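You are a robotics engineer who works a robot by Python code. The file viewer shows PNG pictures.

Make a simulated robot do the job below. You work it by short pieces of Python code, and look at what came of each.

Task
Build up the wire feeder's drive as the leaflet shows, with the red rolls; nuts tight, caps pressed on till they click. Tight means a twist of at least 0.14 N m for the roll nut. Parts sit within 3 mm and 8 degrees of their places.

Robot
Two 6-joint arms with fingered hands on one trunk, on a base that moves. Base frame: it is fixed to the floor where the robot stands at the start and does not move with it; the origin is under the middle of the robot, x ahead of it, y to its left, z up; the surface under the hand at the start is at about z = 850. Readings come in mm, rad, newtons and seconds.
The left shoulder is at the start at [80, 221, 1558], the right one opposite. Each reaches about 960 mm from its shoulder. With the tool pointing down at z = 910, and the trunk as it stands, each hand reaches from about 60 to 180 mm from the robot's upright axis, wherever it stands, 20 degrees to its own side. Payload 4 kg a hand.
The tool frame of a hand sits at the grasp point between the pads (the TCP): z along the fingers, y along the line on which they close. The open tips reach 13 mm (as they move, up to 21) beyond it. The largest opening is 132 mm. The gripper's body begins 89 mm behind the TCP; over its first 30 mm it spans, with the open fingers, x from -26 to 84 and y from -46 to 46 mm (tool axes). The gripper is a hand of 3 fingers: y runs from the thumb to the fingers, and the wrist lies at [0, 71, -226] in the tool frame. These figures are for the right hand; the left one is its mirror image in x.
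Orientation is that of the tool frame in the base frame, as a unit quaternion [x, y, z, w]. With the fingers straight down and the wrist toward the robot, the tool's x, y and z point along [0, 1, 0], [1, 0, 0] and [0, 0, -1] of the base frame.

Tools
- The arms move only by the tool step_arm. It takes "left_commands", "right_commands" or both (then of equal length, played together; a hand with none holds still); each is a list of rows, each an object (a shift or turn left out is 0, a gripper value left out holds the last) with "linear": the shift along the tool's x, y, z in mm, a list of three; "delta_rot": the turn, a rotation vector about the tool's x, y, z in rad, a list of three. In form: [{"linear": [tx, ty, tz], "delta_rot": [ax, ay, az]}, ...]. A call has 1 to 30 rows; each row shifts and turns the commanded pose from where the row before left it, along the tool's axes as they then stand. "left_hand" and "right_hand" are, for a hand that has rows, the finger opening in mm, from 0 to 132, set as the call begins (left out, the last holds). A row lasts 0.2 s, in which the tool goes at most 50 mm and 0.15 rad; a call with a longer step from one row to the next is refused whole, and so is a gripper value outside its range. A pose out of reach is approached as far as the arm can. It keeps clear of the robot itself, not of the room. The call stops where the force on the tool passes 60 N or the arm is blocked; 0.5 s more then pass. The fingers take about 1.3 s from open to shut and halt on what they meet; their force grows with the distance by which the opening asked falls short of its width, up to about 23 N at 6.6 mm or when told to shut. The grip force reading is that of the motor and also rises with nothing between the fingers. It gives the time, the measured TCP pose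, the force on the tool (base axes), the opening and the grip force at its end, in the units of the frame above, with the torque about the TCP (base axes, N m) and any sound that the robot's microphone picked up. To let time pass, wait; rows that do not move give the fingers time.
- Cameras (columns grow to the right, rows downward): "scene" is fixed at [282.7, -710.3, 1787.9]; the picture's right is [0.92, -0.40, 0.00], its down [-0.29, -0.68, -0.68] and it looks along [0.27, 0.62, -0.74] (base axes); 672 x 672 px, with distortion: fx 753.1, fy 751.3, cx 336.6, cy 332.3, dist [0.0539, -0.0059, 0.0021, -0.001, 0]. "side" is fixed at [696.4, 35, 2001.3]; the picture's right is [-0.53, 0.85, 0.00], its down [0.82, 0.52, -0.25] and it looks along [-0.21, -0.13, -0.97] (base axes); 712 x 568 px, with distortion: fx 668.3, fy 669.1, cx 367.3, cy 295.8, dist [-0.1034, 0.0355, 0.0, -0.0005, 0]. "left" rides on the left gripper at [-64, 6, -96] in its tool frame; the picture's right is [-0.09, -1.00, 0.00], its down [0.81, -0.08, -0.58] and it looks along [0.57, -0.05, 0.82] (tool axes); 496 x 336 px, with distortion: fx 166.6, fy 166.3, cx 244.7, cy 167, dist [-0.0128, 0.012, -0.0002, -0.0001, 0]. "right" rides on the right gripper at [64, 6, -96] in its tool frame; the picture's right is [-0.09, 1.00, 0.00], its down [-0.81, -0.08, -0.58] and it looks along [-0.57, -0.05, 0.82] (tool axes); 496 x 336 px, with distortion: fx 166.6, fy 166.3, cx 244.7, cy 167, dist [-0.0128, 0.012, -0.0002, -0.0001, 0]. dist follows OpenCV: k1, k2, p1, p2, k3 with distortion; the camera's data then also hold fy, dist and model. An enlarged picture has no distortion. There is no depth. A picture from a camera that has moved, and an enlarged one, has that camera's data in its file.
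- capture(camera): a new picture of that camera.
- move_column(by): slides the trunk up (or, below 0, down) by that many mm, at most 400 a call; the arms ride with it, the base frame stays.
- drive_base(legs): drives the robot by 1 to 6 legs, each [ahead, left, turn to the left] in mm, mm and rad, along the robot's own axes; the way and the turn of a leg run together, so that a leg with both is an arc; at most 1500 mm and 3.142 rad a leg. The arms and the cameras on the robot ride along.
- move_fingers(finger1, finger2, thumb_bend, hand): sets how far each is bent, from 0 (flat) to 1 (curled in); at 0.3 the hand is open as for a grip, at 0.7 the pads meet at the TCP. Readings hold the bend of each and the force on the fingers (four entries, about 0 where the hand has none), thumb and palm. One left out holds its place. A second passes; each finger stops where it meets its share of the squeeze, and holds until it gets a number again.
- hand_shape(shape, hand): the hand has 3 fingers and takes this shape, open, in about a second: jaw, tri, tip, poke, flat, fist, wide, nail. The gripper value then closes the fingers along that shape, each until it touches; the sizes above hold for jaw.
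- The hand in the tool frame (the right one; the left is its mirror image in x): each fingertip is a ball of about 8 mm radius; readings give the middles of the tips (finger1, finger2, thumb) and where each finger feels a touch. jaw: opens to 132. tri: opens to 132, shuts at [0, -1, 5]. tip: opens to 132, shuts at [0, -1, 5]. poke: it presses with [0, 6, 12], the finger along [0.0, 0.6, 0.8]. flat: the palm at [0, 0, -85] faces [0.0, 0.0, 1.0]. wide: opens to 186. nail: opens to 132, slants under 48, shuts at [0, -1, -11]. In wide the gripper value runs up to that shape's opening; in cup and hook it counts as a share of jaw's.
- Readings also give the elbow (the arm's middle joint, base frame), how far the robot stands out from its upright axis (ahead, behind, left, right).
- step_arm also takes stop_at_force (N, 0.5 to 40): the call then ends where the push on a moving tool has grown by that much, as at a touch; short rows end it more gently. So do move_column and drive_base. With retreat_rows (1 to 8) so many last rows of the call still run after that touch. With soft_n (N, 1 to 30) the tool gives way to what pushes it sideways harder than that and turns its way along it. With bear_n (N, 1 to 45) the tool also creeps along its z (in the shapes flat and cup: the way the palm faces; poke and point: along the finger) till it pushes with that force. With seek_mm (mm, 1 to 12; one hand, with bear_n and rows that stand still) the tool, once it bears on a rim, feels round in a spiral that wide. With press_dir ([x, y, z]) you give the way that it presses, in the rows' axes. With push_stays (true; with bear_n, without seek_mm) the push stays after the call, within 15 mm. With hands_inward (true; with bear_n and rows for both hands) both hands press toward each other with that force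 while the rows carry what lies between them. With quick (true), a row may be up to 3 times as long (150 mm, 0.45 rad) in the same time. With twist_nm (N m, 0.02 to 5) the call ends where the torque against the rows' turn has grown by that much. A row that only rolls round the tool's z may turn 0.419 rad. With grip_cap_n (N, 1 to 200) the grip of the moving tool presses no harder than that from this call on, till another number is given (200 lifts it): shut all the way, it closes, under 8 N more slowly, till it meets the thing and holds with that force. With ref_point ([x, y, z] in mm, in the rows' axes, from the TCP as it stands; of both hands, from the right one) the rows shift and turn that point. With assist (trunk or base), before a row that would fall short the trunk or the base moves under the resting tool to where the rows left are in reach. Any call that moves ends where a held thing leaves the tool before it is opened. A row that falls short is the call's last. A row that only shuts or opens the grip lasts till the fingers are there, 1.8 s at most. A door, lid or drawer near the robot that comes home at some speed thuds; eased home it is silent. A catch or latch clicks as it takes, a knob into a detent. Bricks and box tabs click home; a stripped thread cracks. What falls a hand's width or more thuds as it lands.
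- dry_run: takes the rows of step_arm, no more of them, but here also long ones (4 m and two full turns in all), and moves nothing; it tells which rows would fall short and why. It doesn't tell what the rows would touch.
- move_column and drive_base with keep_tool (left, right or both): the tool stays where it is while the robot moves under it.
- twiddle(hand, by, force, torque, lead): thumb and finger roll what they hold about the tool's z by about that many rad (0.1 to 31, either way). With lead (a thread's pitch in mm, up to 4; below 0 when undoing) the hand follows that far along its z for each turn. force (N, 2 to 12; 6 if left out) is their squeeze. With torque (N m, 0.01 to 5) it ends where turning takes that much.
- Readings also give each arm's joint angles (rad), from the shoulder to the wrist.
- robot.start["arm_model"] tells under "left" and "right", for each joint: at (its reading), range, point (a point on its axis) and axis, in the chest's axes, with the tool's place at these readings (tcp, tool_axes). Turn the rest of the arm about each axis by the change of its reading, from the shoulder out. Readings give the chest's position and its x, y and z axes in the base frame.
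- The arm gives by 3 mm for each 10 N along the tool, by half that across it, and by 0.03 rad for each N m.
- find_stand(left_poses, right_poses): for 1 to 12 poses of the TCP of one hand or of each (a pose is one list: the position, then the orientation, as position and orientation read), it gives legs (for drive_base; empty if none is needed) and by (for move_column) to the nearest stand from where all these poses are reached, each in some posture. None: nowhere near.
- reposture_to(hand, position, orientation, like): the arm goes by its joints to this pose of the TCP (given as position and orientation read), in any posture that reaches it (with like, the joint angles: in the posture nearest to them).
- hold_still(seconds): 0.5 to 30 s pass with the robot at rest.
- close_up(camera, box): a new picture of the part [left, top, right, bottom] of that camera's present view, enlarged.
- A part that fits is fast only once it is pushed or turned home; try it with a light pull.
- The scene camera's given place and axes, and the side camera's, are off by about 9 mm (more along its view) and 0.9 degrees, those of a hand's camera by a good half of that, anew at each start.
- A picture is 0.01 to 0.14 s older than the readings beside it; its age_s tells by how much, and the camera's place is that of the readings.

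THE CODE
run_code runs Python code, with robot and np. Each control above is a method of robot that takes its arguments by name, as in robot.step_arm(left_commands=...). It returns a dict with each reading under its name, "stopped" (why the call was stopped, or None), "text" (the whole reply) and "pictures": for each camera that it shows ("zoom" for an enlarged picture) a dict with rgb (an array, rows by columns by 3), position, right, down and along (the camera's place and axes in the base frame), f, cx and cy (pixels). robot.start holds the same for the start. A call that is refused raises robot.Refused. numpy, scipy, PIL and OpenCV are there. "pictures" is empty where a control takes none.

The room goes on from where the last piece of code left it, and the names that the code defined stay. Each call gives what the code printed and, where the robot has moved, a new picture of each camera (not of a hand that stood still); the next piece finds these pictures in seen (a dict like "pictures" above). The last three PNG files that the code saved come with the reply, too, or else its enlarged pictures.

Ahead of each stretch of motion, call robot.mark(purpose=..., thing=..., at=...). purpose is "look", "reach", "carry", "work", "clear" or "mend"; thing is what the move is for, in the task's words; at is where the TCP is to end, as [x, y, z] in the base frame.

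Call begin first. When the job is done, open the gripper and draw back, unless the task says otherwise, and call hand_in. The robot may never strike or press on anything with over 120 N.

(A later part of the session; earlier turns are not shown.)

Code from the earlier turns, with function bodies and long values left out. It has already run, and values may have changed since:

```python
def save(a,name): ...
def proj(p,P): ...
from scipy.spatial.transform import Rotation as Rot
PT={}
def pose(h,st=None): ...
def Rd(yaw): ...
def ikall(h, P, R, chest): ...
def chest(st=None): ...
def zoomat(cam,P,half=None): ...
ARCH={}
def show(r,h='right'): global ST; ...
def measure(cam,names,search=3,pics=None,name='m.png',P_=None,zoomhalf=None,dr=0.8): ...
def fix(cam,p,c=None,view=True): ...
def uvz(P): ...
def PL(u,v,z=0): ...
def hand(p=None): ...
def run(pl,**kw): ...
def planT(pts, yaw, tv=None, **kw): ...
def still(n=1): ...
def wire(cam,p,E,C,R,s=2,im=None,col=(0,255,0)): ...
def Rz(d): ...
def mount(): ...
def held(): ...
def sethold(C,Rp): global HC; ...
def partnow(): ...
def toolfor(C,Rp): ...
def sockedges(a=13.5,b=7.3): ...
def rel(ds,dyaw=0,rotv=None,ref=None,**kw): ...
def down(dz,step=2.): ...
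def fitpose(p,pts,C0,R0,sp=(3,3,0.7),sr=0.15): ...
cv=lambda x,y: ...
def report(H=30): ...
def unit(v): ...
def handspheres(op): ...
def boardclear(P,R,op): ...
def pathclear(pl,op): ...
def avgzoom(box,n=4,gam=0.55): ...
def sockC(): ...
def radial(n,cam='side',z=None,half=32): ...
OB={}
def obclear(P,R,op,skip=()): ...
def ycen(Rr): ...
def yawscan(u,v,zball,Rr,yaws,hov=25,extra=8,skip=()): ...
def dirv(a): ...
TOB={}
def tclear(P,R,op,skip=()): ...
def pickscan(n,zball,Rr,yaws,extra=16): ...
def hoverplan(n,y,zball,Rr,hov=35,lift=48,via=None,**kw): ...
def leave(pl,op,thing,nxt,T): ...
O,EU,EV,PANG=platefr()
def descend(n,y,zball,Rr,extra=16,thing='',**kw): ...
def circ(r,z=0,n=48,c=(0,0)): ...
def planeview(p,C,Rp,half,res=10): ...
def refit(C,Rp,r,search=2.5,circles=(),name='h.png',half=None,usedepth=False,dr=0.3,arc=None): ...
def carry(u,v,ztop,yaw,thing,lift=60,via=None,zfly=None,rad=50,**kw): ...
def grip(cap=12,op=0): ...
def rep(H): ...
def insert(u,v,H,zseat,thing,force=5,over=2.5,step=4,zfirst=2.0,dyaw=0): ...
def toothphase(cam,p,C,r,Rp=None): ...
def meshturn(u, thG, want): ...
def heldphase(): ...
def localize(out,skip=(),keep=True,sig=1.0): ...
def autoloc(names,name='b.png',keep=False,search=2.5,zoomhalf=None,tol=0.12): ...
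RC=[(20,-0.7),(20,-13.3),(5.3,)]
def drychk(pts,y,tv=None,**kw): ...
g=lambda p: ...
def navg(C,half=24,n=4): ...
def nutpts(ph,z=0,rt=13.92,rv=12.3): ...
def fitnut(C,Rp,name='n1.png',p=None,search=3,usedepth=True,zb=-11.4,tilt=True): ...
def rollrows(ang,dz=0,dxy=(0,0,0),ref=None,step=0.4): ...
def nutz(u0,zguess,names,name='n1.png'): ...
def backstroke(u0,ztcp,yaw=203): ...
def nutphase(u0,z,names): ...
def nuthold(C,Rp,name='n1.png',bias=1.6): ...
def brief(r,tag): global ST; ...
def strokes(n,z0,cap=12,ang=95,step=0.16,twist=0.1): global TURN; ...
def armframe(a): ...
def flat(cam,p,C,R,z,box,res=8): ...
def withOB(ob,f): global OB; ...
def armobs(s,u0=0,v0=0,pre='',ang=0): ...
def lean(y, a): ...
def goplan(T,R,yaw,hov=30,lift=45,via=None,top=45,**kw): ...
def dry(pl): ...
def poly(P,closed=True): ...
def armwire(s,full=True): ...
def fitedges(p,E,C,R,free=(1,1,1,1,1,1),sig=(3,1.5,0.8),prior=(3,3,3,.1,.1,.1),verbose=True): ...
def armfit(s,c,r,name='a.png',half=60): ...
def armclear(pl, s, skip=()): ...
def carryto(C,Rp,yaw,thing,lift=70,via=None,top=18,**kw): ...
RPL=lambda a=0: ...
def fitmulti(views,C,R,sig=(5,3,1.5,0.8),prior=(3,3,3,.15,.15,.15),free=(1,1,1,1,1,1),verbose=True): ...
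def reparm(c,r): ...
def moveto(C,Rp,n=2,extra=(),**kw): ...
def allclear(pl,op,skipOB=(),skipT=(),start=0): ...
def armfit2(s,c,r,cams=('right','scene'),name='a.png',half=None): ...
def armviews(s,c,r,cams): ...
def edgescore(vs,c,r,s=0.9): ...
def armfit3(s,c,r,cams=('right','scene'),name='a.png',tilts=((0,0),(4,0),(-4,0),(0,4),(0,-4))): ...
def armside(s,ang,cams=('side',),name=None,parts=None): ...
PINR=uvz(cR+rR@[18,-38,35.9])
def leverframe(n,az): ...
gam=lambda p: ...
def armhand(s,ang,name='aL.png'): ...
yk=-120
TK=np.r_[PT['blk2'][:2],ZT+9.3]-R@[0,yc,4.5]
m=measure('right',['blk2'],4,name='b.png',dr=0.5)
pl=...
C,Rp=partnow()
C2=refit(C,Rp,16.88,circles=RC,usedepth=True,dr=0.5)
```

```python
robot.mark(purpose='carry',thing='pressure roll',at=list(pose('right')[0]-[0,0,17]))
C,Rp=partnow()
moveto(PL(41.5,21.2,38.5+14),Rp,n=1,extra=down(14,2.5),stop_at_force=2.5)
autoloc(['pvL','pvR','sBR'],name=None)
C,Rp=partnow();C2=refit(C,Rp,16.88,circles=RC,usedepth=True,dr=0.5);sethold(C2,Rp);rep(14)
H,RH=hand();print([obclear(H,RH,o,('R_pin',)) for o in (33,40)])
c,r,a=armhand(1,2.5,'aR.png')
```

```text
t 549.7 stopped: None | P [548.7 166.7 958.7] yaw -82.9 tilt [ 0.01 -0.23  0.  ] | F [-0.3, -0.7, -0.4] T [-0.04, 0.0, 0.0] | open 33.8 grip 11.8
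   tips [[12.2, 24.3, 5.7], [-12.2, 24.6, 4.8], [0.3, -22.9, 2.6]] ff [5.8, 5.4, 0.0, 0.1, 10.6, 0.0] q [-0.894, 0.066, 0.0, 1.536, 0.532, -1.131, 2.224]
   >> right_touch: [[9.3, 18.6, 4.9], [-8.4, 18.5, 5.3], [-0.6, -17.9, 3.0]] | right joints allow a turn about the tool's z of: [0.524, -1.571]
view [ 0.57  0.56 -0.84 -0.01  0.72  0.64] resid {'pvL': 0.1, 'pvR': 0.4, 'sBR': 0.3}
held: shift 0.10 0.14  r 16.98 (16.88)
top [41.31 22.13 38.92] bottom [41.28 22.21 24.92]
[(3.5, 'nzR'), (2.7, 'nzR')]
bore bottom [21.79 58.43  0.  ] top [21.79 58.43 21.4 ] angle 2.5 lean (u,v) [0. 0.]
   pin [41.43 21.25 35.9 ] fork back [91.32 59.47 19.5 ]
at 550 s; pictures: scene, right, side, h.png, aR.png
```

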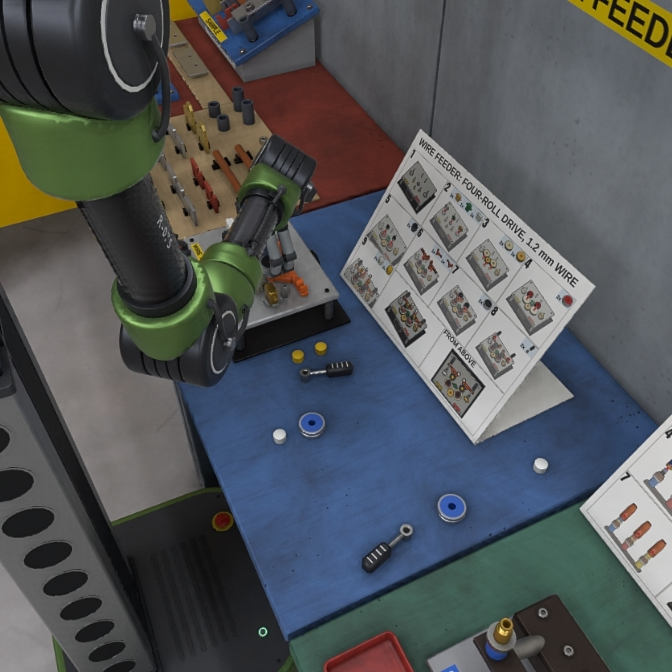

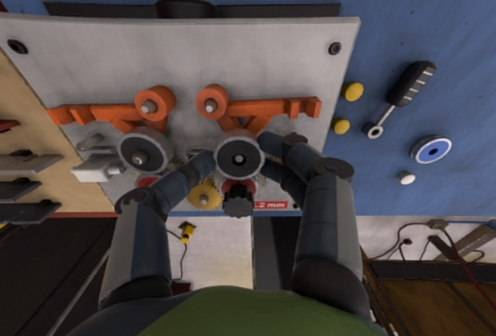

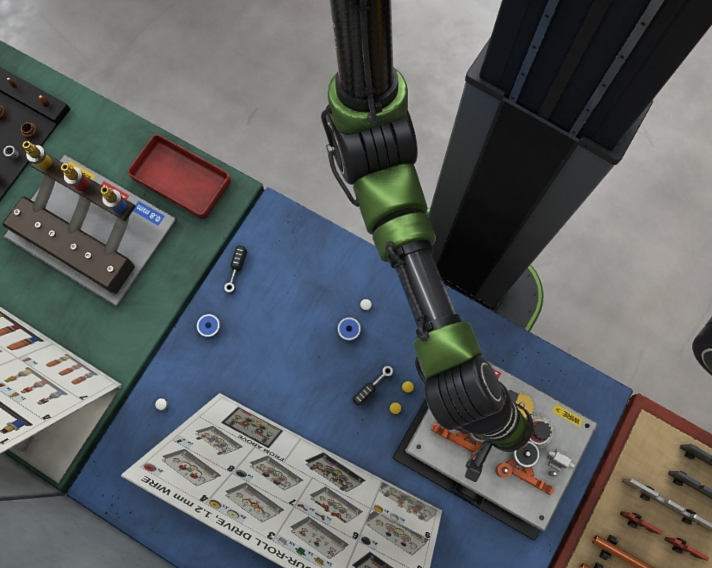

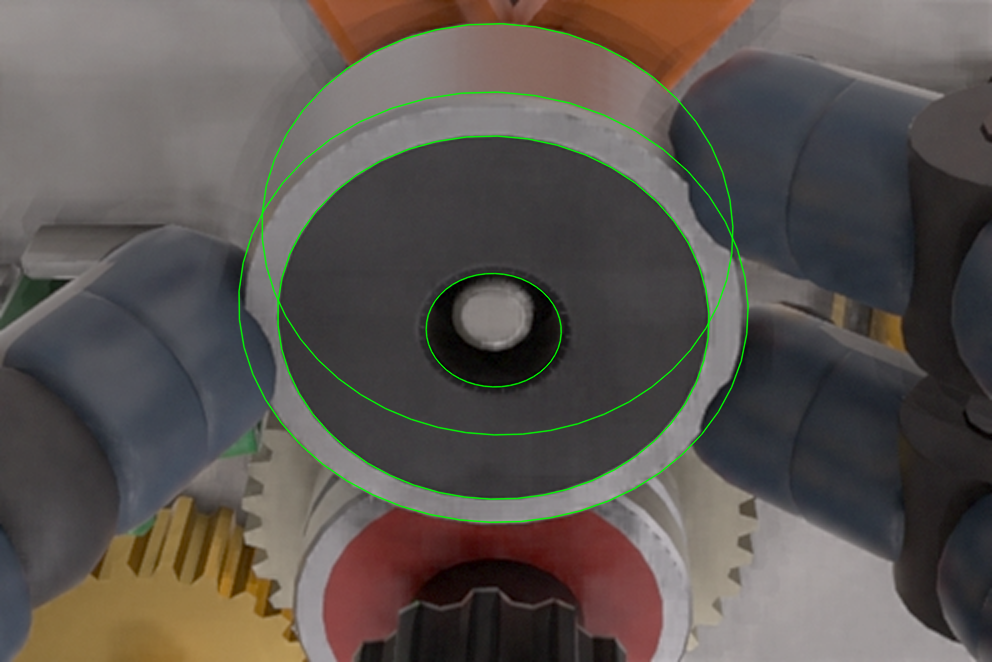

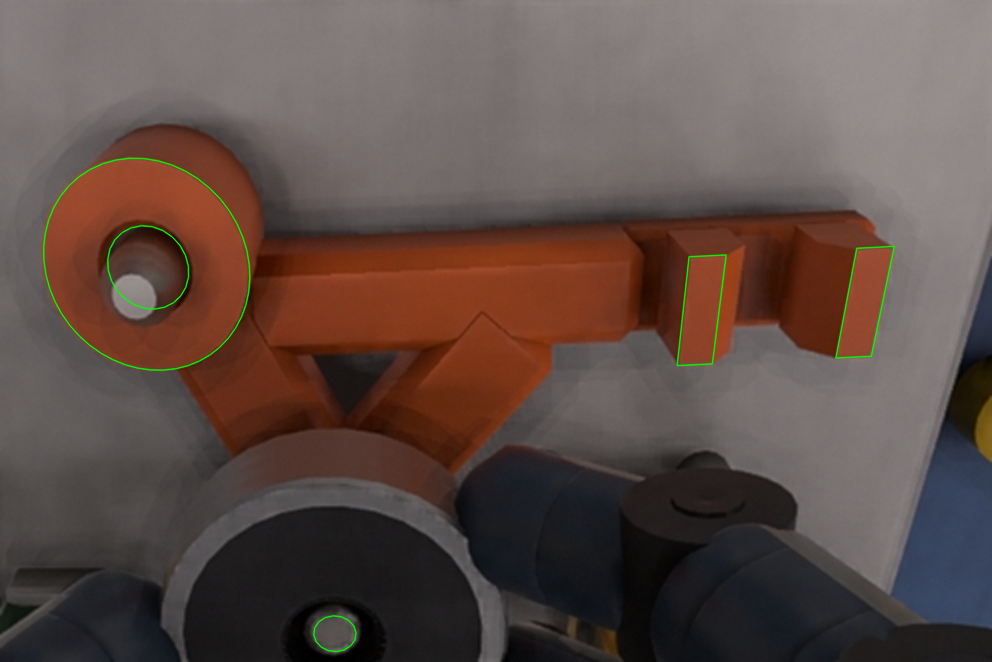

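```python
d=(-1.5*EU-1.9*EV-[0,0,0.6])
robot.mark(purpose='carry',thing='pressure roll',at=list(pose('right')[0]+d))
rel([d/3]*3,stop_at_force=2)
autoloc(['pvL','pvR','sBR'],name=None)
C,Rp=partnow();C2=refit(C,Rp,16.88,circles=RC,usedepth=True,dr=0.5,name=None);sethold(C2,Rp);rep(14)
H,RH=hand();print([obclear(H,RH,o,('R_pin',)) for o in (33,40)])
c,r,a=armhand(1,0.7,'aR.png')
```

```text
t 550.6 stopped: None | P [547.6 169.6 957.8] yaw -82.9 tilt [ 0.01 -0.23  0.  ] | F [0.5, -0.5, -1.4] T [0.0, -0.01, -0.03] | open 33.8 grip 11.8
   tips [[12.2, 24.3, 5.7], [-12.2, 24.6, 4.8], [0.3, -22.9, 2.6]] ff [6.2, 5.3, 0.0, 0.1, 10.5, 0.1] q [-0.901, 0.066, 0.0, 1.532, 0.531, -1.124, 2.229]
   >> right_touch: [[9.0, 18.2, 4.4], [-7.8, 19.3, 5.0], [-1.4, -17.4, 2.7]] | right joints allow a turn about the tool's z of: [0.524, -1.571]
view [-0.41 -0.14  0.57  0.13  0.36 -0.49] resid {'pvL': 0.4, 'pvR': 0.5, 'sBR': 0.2}
held: shift 0.04 -0.03  r 16.84 (16.88)
top [39.83 20.11 37.53] bottom [39.79 20.18 23.53]
[(2.3, 'gdC'), (1.0, 'nzR')]
bore bottom [21.82 57.93  0.  ] top [21.82 57.93 21.4 ] angle 0.8 lean (u,v) [0. 0.]
   pin [40.36 20.2  35.9 ] fork back [91.34 56.94 19.5 ]
at 551 s; pictures: scene, side, aR.png
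```

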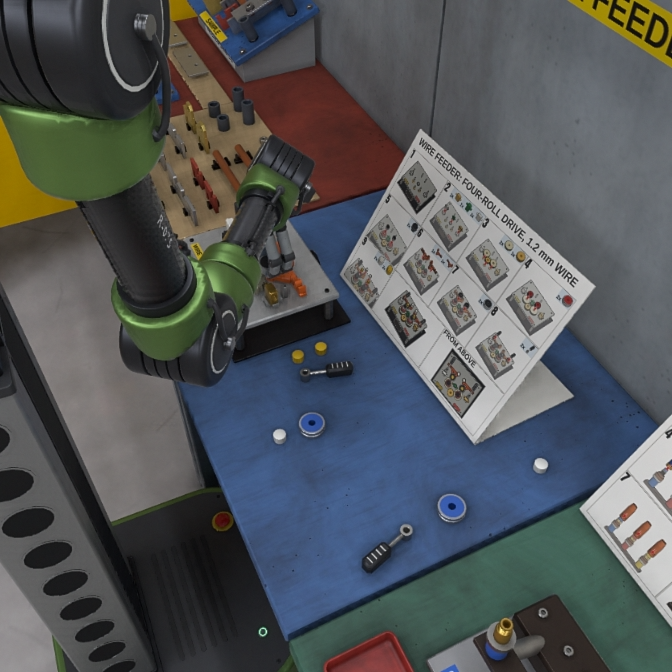

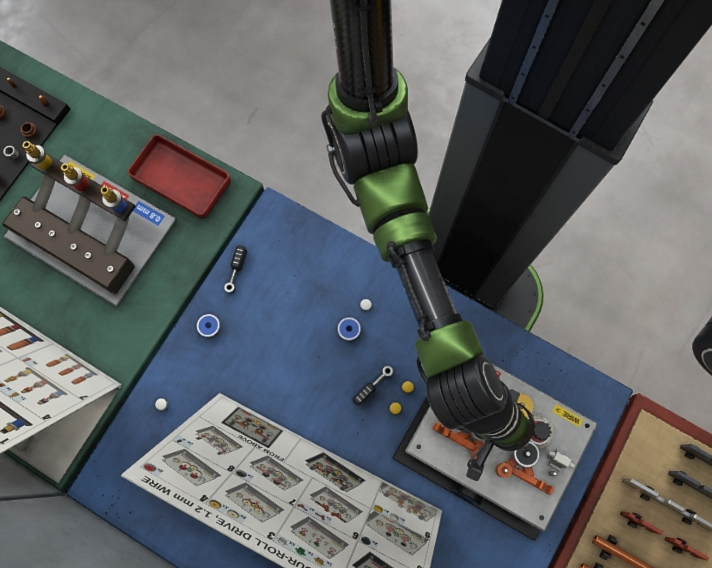

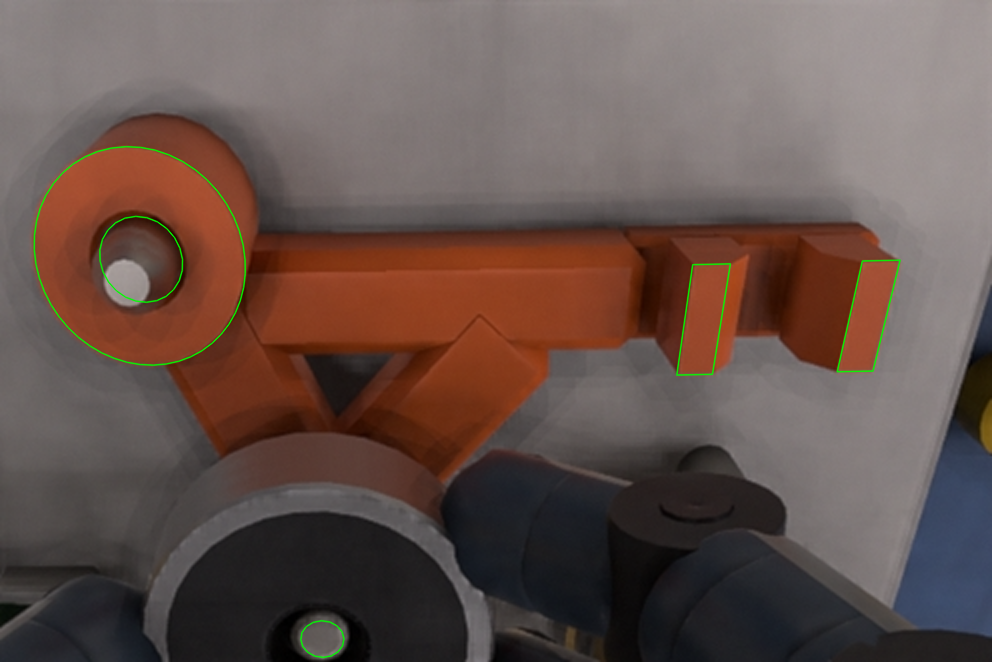

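```python
rel([-0.8*EU-0.1*EV],stop_at_force=2)
robot.mark(purpose='clear',thing='pressure roll',at=list(pose('right')[0]+[0,0,40]))
show(robot.step_arm(right_commands=still(2),right_hand=41))
autoloc(['pvL','pvR','sBR'],name=None)
C2=refit(PL(40,20,26.6),np.eye(3),16.88,circles=RC,usedepth=True,dr=0.8);print(uvz(C2))
cR,rR,aR=armhand(1,0.3,None)
```

```text
t 550.9 stopped: None | P [547.4 169.8 957.8] yaw -82.9 tilt [ 0.01 -0.23  0.  ] | F [0.4, -0.3, -1.2] T [-0.02, 0.02, 0.01] | open 33.8 grip 12.1
   tips [[12.2, 24.3, 5.7], [-12.2, 24.6, 4.8], [0.3, -22.9, 2.6]] ff [6.1, 5.3, 0.0, 0.0, 10.5, 0.0] q [-0.901, 0.066, 0.0, 1.532, 0.531, -1.124, 2.231]
   >> right_touch: [[9.4, 19.4, 5.2], [-7.9, 19.1, 5.9], [-0.6, -18.1, 2.6]] | right joints allow a turn about the tool's z of: [0.524, -1.571]
t 552.2 stopped: None | P [546.1 171.  957.6] yaw -82.9 tilt [ 0.01 -0.23  0.  ] | F [-0.4, -0.3, -0.4] T [0.02, -0.01, -0.02] | open 40.8 grip 0.1
   tips [[11.8, 28.6, 4.4], [-11.5, 28.1, 5.2], [0.0, -29.2, 3.5]] ff [0.0, 0.0, 0.0, 0.1, 0.0, 0.0] q [-0.902, 0.068, 0.0, 1.529, 0.531, -1.122, 2.231]
   >> right joints allow a turn about the tool's z of: [0.524, -1.571]
view [ 0.23  0.84 -0.35 -0.07  0.68 -0.29] resid {'pvL': 0.1, 'pvR': 0.2, 'sBR': 0.2}
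held: shift -0.38 0.89  r 16.93 (16.88)
[39.11 19.87 26.97]
bore bottom [21.79 57.82  0.  ] top [21.79 57.82 21.4 ] angle -0.8 lean (u,v) [0. 0.]
   pin [39.23 19.56 35.9 ] fork back [91.25 54.8  19.5 ]
at 552 s; pictures: scene, right, side, h.png
```

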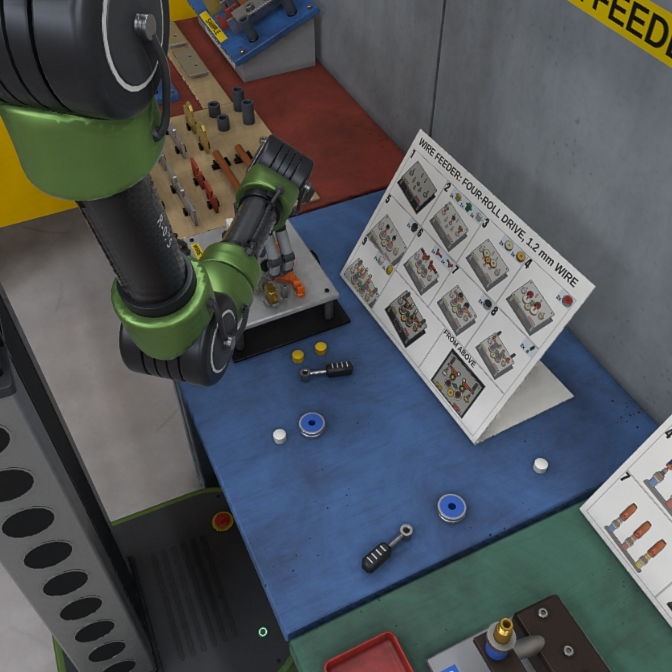

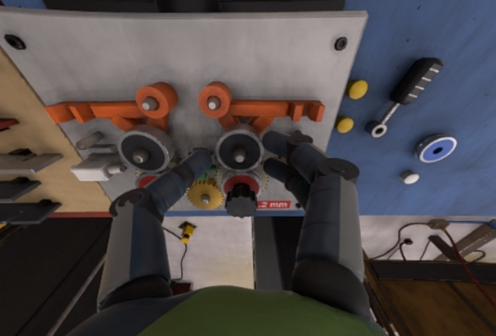

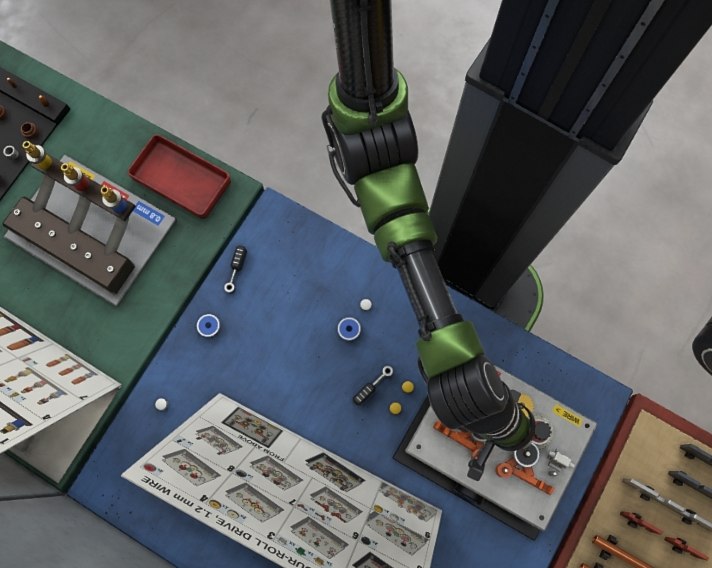

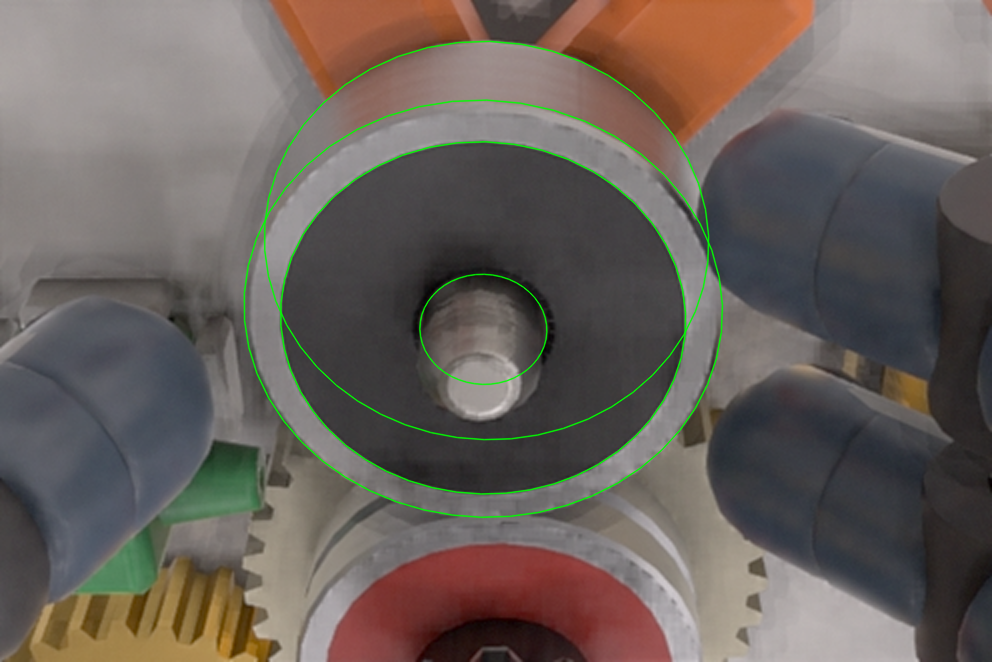

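```python
for k in list(OB):
    if k.startswith('R_') or k.startswith('L_'): OB.pop(k)
OB.update(armobs(1,21.8,57.8,'R_',-0.8));OB.update(armobs(-1,-22.1,57.8,'L_',0.7));OB['prR']=('c',39.2,20,20,12.6,26.7)
def leverwire(full=True):
    E=[circ(8.5,16),circ(4.4,15.4,n=24)]+[poly([[x-0.65,-5,21],[x+0.65,-5,21],[x+0.65,5,21],[x-0.65,5,21]]) for x in (44,52,60,68)]
    if full: E+=[poly([[33.8,-5,17],[38,-9.2,17],[73.8,-9.2,17],[77.8,-5,17],[77.8,5,17],[73.8,9.2,17],[38,9.2,17],[33.8,5,17]]),poly([[38,-5,21],[74,-5,21],[74,5,21],[38,5,21]]),circ(8.5,0)]
    return np.concatenate(E)
LV={}
for n,az,k in (('eye1',-12.9,1),('eye2',-161.9,2)):
    C,R=leverframe(n,az);vs=[(cam,ARCH[(cam,'lev%d'%k)],leverwire(False)) for cam in ('side','scene')]
    c,r=fitmulti(vs,C,R,sig=(3,1.5,0.8),free=(1,1,0,0,0,1));LV[n]=(c,r);print(n,c,np.degrees(np.arctan2(r[1,0],r[0,0])))
    save(np.hstack([wire(cam,p,leverwire(),c,r,1)[:568] for cam,p,E in vs]),'l%d.png'%k)
f=lambda b:[None if k is None else (round(float(k[1]),2),k[2]) for k in b]
for s in (1,-1):
    for y in (-88,92):
        for ln in (0,4,8):
            P0=PL(s*91.7,24.2+56,11);o=P0-np.array([303,-217,0]);o[2]=0;o/=np.linalg.norm(o)
            R=Rot.from_rotvec(np.cross([0,0,-1.],o)*np.radians(ln)).as_matrix()@Rd(y);P=P0-R@[0,0,4.5]
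            print(s,y,ln,min(obclear(P,R,o_) for o_ in (16,28)),f([ikall('right',P+[0,0,h],R,chest()[0]) for h in (0,30)]))
for n,ys in (('eye1',(-103,77)),('eye2',(-72,108))):
    c,r=LV[n]
    for y in ys:
        R=Rd(y);P=c+r@[56,0,15.5];print(n,y,tclear(P,R,32,(n,)),f([ikall('right',P+[0,0,h],R,chest()[0]) for h in (0,30)]))
```

```text
fit shift [ 0.42 -0.17 -0.  ] turn [ 0.    0.   -0.51] axis [0. 0.]
eye1 [536.56  -6.64 851.93] -13.413254906036896
fit shift [-0.26 -0.13  0.  ] turn [-0.    0.   -0.19] axis [0. 0.]
eye2 [ 558.98 -316.89  851.93] -162.08515461652135
1 -88 0 (5.7, 'R_f2') [(0.88, 5), (0.8, 5)]
1 -88 4 (5.7, 'R_f2') [(0.93, 5), (0.86, 5)]
1 -88 8 (5.8, 'R_f2') [(0.99, 5), (0.92, 5)]
1 92 0 (4.5, 'R_bar') [(0.04, 5), (-0.05, 5)]
1 92 4 (4.5, 'R_bar') [(0.07, 5), (-0.01, 5)]
1 92 8 (4.5, 'R_bar') [(0.11, 5), (0.02, 5)]
-1 -88 0 (4.4, 'L_bar') [(0.76, 6), (0.68, 6)]
-1 -88 4 (4.3, 'L_bar') [(0.79, 6), (0.72, 6)]
-1 -88 8 (4.1, 'L_bar') [(0.84, 6), (0.76, 6)]
-1 92 0 (5.4, 'L_f2') [None, None]
-1 92 4 (5.4, 'L_f2') [None, None]
-1 92 8 (5.4, 'L_f2') [None, None]
eye1 -103 (14.0, 'yc2') [(1.0, 1), (0.96, 3)]
eye1 77 (6.6, 'yc2') [(0.12, 5), (0.03, 5)]
eye2 -72 (89.4, 'blue2') [(0.08, 5), (-0.0, 5)]
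eye2 108 (95.6, 'blue2') [(0.71, 1), (0.68, 1)]
at 552 s; pictures: l1.png, l2.png
```

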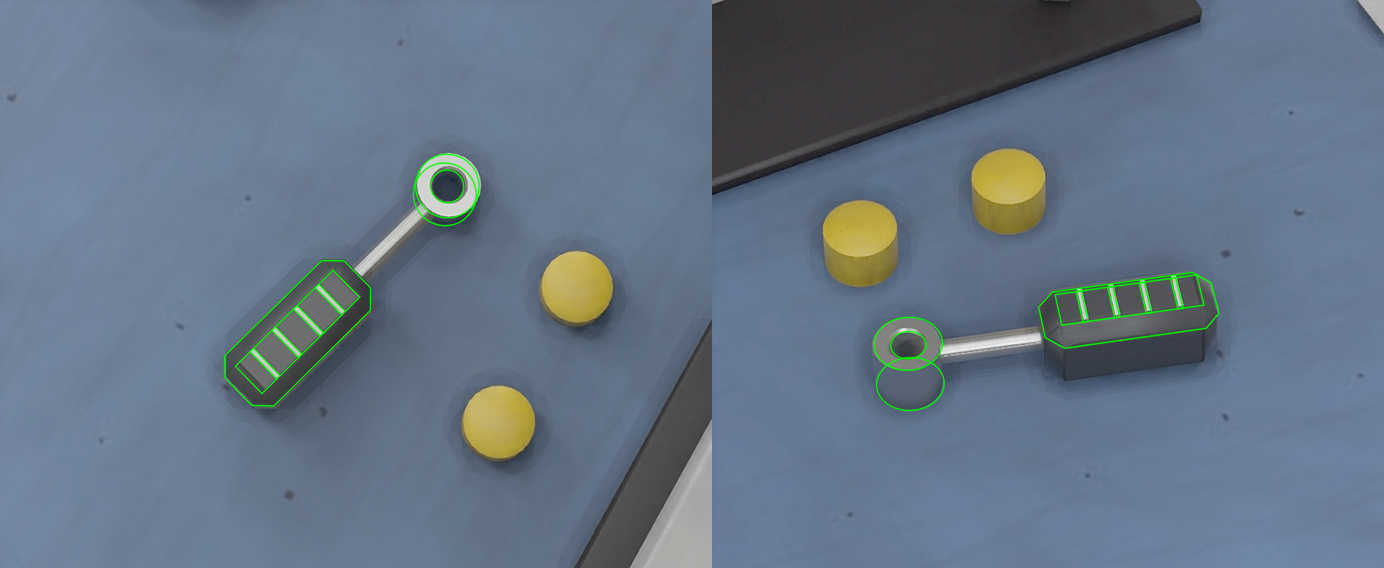

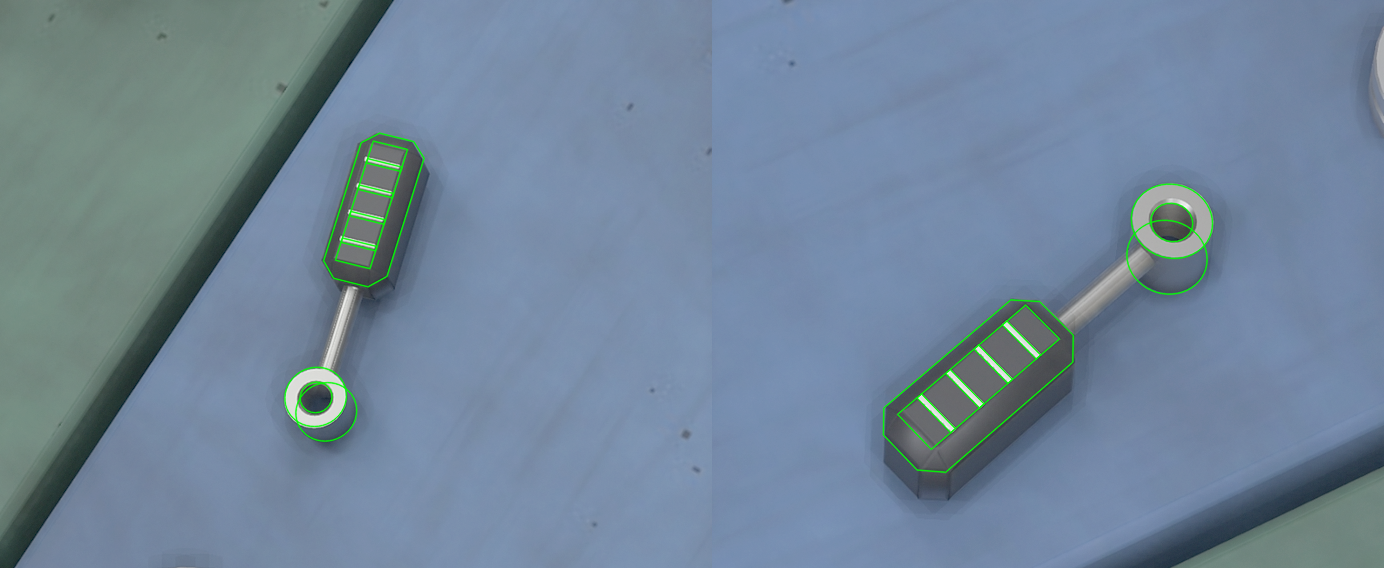

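```python
c1,r1=LV['eye1'];y1=np.degrees(np.arctan2(r1[1,0],r1[0,0]))-90;R=Rd(y1);TL=c1+r1@[54,0,11]-R@[0,-0.5,4.5]
pl=goplan(TL,R,y1,hov=28,lift=36,via=[[575,50,988]],top=30,rad=40)
dry(pl);allclear(pl,41,(),('eye1',));print(pathclear(pl,41));print([tuple(int(a) for a in P) for P in pl['Ps']])
robot.mark(purpose='reach',thing='tension lever',at=list(TL))
run(pl)
m=measure('right',['eye1','yc1','yc2','blue1','wc1'],4,name='b.png',dr=0.3)
p=zoomat('side',PL(0,25,15),110);save((255*(p['rgb']/255)**0.8).astype(np.uint8),'s2.png')
```

```text
plan right: 9 rows, L 269, tilt max 0 deg, worst margin (np.float64(0.73), 6, 1), ik err 0.0, q end [-0.44 -0.18  0.    1.6   0.63 -1.03  2.03]
9 every row is in reach
clear: plate (0.3, 'nzR') 0 table (22.8, 'plate') 0 [0.3, 3.2, 7.8, 12.9, 16.5, 18.9, 21.8, 21.0, 24.0]
(89.1, 367.9)
[(546, 171, 957), (546, 171, 975), (551, 149, 991), (561, 110, 990), (571, 70, 986), (579, 34, 971), (585, 4, 944), (589, -14, 921), (590, -18, 904), (590, -18, 894)]
t 554.6 stopped: None | P [592.6 -19.  894.2] yaw -103.4 tilt [-0.09  0.24  0.  ] | F [0.5, 0.5, 0.1] T [0.0, -0.02, -0.01] | open 41.2 grip 0.0
   tips [[11.8, 28.6, 4.4], [-12.4, 28.6, 4.9], [0.0, -29.2, 3.5]] ff [0.0, 0.0, 0.0, 0.1, 0.1, 0.0] q [-0.447, -0.178, 0.0, 1.6, 0.621, -1.033, 2.033]
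   >> right joints allow a turn about the tool's z of: [0.524, -1.745]
at 555 s; pictures: scene, right, side, b.png, s2.png
```

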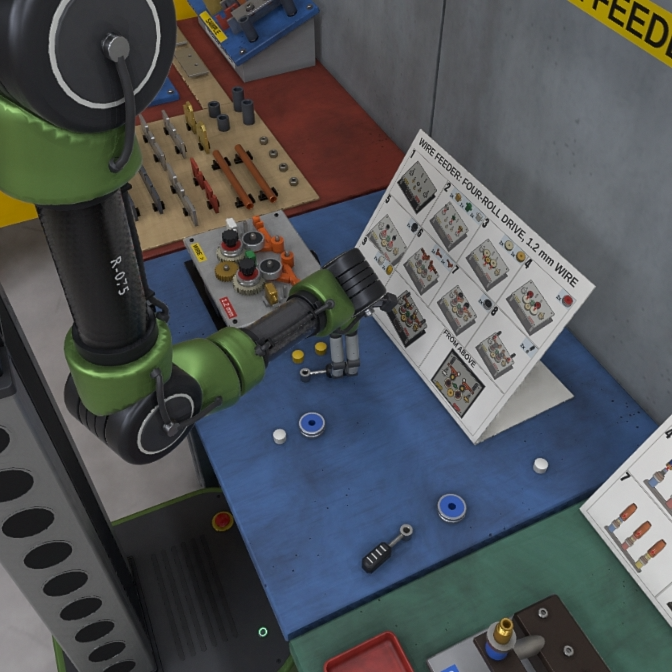

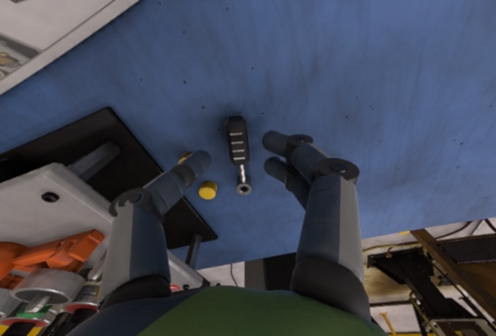

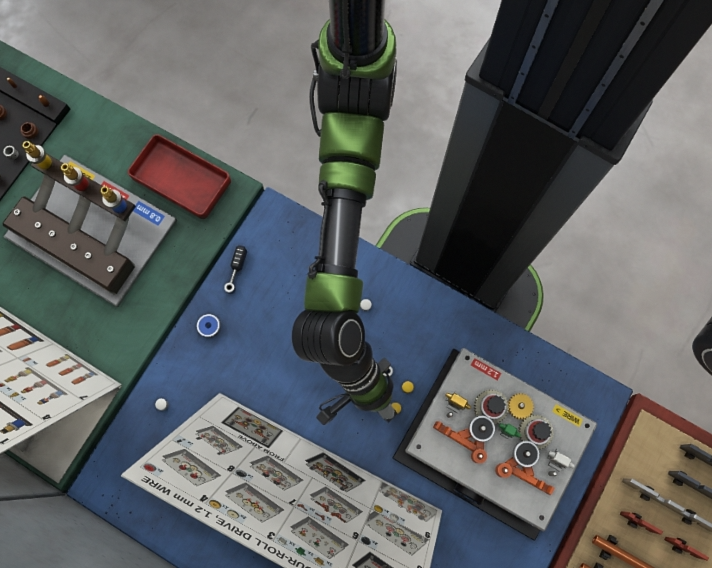

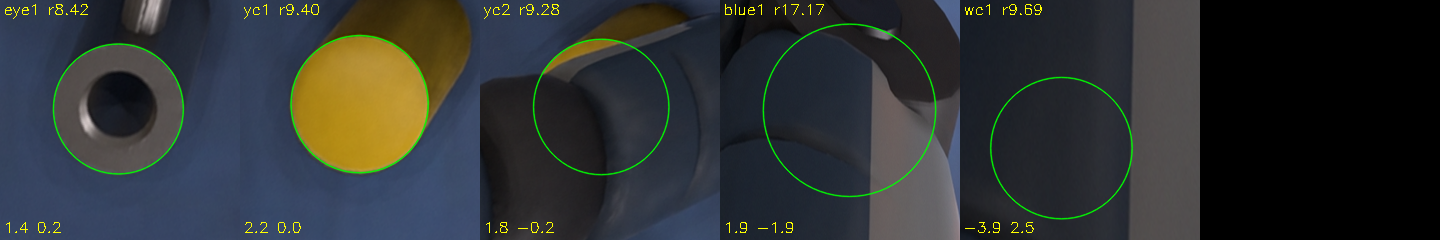

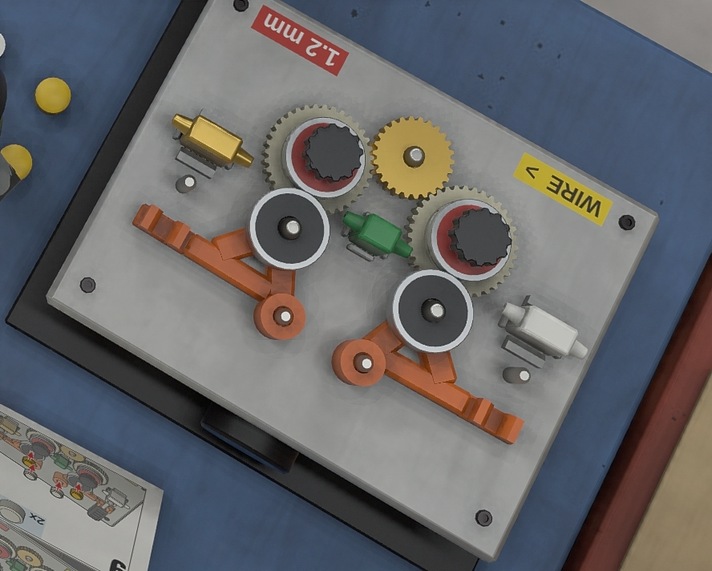

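```python
localize(m,skip=['yc2','blue1','wc1'],keep=False)
run(planT([TL+[0,0,16],TL],y1,d1=12,v=14),right_hand=30,stop_at_force=2)
autoloc(['eye1','yc1'],name=None,tol=0.2)
def levfit(c,r,cams=('right',),name='a.png',free=(1,1,1,1,1,1),tilts=((0,0),)):
    vs=[]
    for cam in cams:
        if cam=='right':
            q=fix('right',robot.capture(camera='right')['pictures']['right']);uv=proj(q,c+leverwire().reshape(-1,3)@r.T)
            lo,hi=uv.min(0)-5,uv.max(0)+5;cc=(lo+hi)/2;hw=max((hi-lo)[0],(hi-lo)[1]*1.49)/2
            box=[cc[0]-hw,cc[1]-hw/1.49,cc[0]+hw,cc[1]+hw/1.49];box=[int(max(0,round(b))) for b in box]
            p=robot.close_up(camera='right',box=box)['pictures']['zoom']
        else: p=zoomat(cam,c+r@[35,0,12],48)
        vs.append((cam,p,leverwire(False)))
    res=[]
    for a,b in tilts:
        W=Rot.from_rotvec(r@np.radians([a,b,0])).as_matrix();g=c+r@[54,0,11]
        c2,r2=fitmulti(vs,g+W@(c-g),W@r,sig=(4,2.5,1.5,0.8),verbose=False,free=free);res.append((edgescore(vs,c2,r2),c2,r2))
    res.sort(key=lambda x:-x[0]);_,c2,r2=res[0]
    if len(res)>1: print([(round(x[0],4),np.degrees(x[2][2,:2]).round(1).tolist()) for x in res])
    print('lever: shift',(c2-c).round(2),'az %.1f'%np.degrees(np.arctan2(r2[1,0],r2[0,0])),'pitch %.1f roll %.1f'%(np.degrees(r2[2,0]),np.degrees(r2[2,1])))
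    ims=[wire(cam,dict(p,rgb=(255*(p['rgb']/255)**0.6).astype(np.uint8)),leverwire(),c2,r2,2 if cam=='right' else 1) for cam,p,E in vs];h=min(i.shape[0] for i in ims)
    if name: save(np.hstack([i[:h] for i in ims]),name)
    return c2,r2
c,r=levfit(c1,r1);H,RH=hand();print('grip point in tool',RH.T@(c+r@[54,0,11]-H))
```

```text
view [ 0.61  0.98  0.28 -0.81  0.68 -0.83] resid {'eye1': 1.0, 'yc1': 2.0}
plan right: 3 rows, L 27, tilt max 0 deg, worst margin (np.float64(0.99), 1, 0), ik err 0.0, q end [-0.44 -0.15  0.    1.49  0.66 -0.97  1.97]
t 556.1 stopped: None | P [590.4 -19.8 867.2] yaw -103.6 tilt [0.03 0.23 0.  ] | F [-0.4, 0.2, 0.7] T [0.0, 0.0, 0.0] | open 30.1 grip 0.1
   tips [[12.4, 23.6, 5.4], [-12.8, 23.3, 5.5], [-0.4, -23.5, 4.6]] ff [0.1, 0.0, 0.1, 0.0, 0.0, 0.1] q [-0.447, -0.159, 0.0, 1.503, 0.653, -0.97, 1.977]
   >> right joints allow a turn about the tool's z of: [0.524, -5.411]
view [-0.36  0.39  0.38 -0.41 -0.26 -0.68] resid {'eye1': 1.4, 'yc1': 1.6}
lever: shift [ 1.07 -0.48  1.37] az -13.4 pitch 1.2 roll 0.1
grip point in tool [ 0.4  -0.46  3.55]
at 556 s; pictures: scene, right, side, a.png
```

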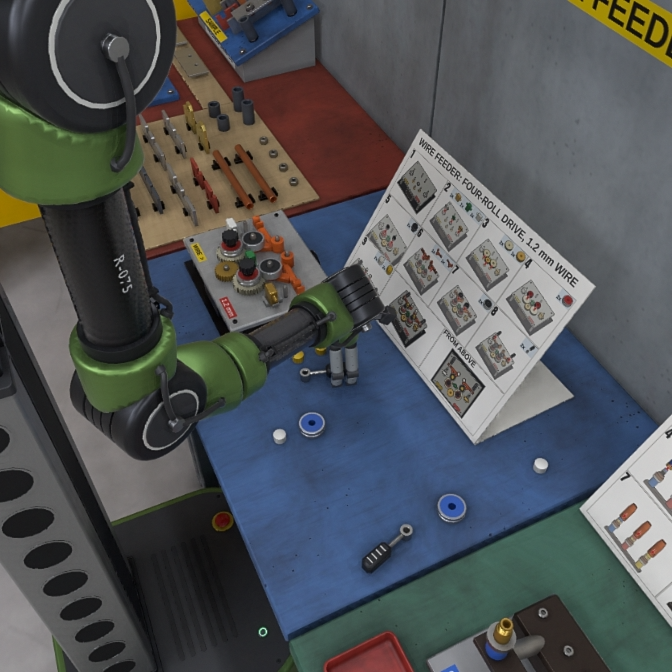

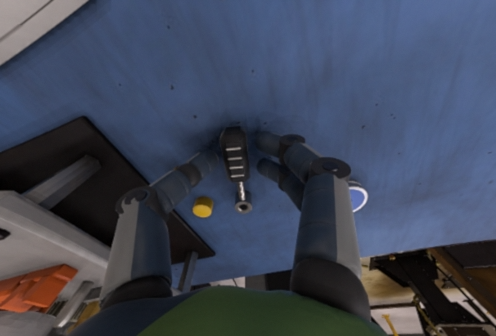

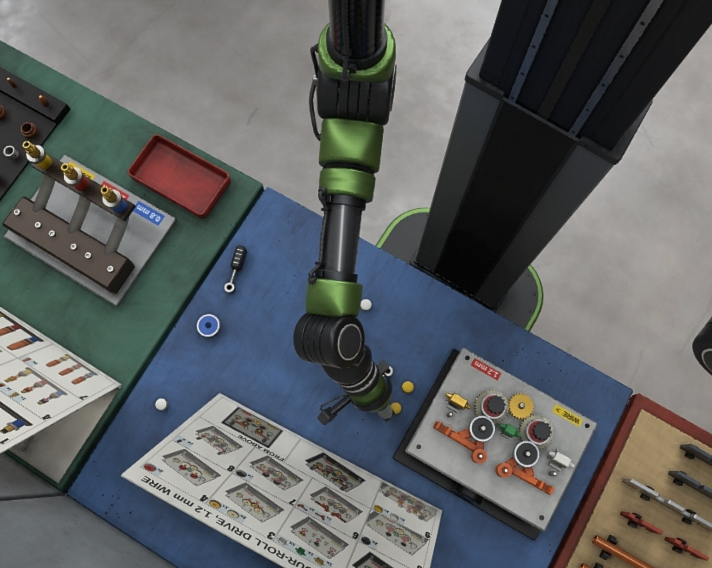

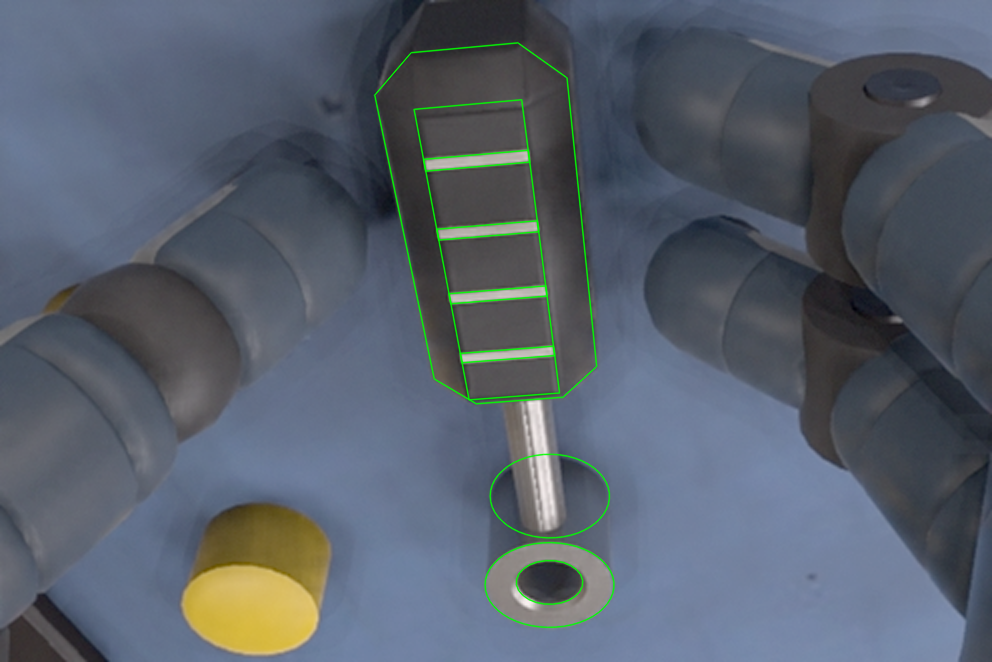

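```python
def leverwire(full=True,zs=22.2,re=8.55):
    E=[circ(re,16),circ(4.4,15.4,n=24)]+[poly([[x-0.65,-5,zs],[x+0.65,-5,zs],[x+0.65,5,zs],[x-0.65,5,zs]]) for x in (44,52,60,68)]
    if full: E+=[poly([[34,-5,18],[38,-9.1,18],[74,-9.1,18],[78,-5,18],[78,5,18],[74,9.1,18],[38,9.1,18],[34,5,18]]),circ(re,0)]
    return np.concatenate(E)
c0_,r0_=levfit(c1,r1,name=None)
for n,k in (('eye1',1),('eye2',2)):
    vs=[(cam,ARCH[(cam,'lev%d'%k)],leverwire(False)) for cam in ('side','scene')]
    c,r=fitmulti(vs,*LV[n],sig=(2,1.2,0.8));print(n,c,np.degrees(r[2,:2]))
    LV[n]=fitmulti(vs,*LV[n],sig=(2,1.2,0.8),free=(1,1,0,0,0,1))
c1,r1=LV['eye1']
grip(14)
c,r=levfit(c1,r1);sethold(c,r)
```

```text
lever: shift [-0.71  0.06  0.14] az -13.3 pitch -0.6 roll 0.1
fit shift [-0.13 -0.18  0.18] turn [-0.52  0.31 -0.06] axis [0.3 0.5]
eye1 [536.43  -6.82 852.11] [-0.18 -0.58]
fit shift [-0.01  0.03  0.  ] turn [-0.    0.   -0.09] axis [0. 0.]
fit shift [ 0.12 -0.18  0.45] turn [-0.01 -0.76  0.26] axis [-0.8  0. ]
eye2 [ 559.09 -317.07  852.39] [-0.72  0.25]
fit shift [-0.24 -0.06  0.  ] turn [-0.   0.   0.4] axis [0. 0.]
t 557.4 stopped: None | P [589.9 -20.  866.9] yaw -103.6 tilt [0.03 0.23 0.  ] | F [0.0, 0.0, 0.4] T [-0.01, 0.02, -0.03] | open 16.6 grip 14.1
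   tips [[11.7, 14.7, 5.3], [-12.4, 14.2, 4.6], [-0.4, -15.7, 3.2]] ff [6.6, 7.0, 0.1, 0.1, 13.5, 0.1] q [-0.447, -0.161, 0.0, 1.503, 0.654, -0.969, 1.977]
   >> right_touch: [[11.5, 9.3, 5.0], [-11.2, 9.2, 4.9], [0.3, -10.0, 3.1]] | right joints allow a turn about the tool's z of: [0.524, -5.411]
lever: shift [-0.03  0.34  0.5 ] az -13.8 pitch -0.2 roll 2.0
at 557 s; pictures: scene, right, side, a.png
```

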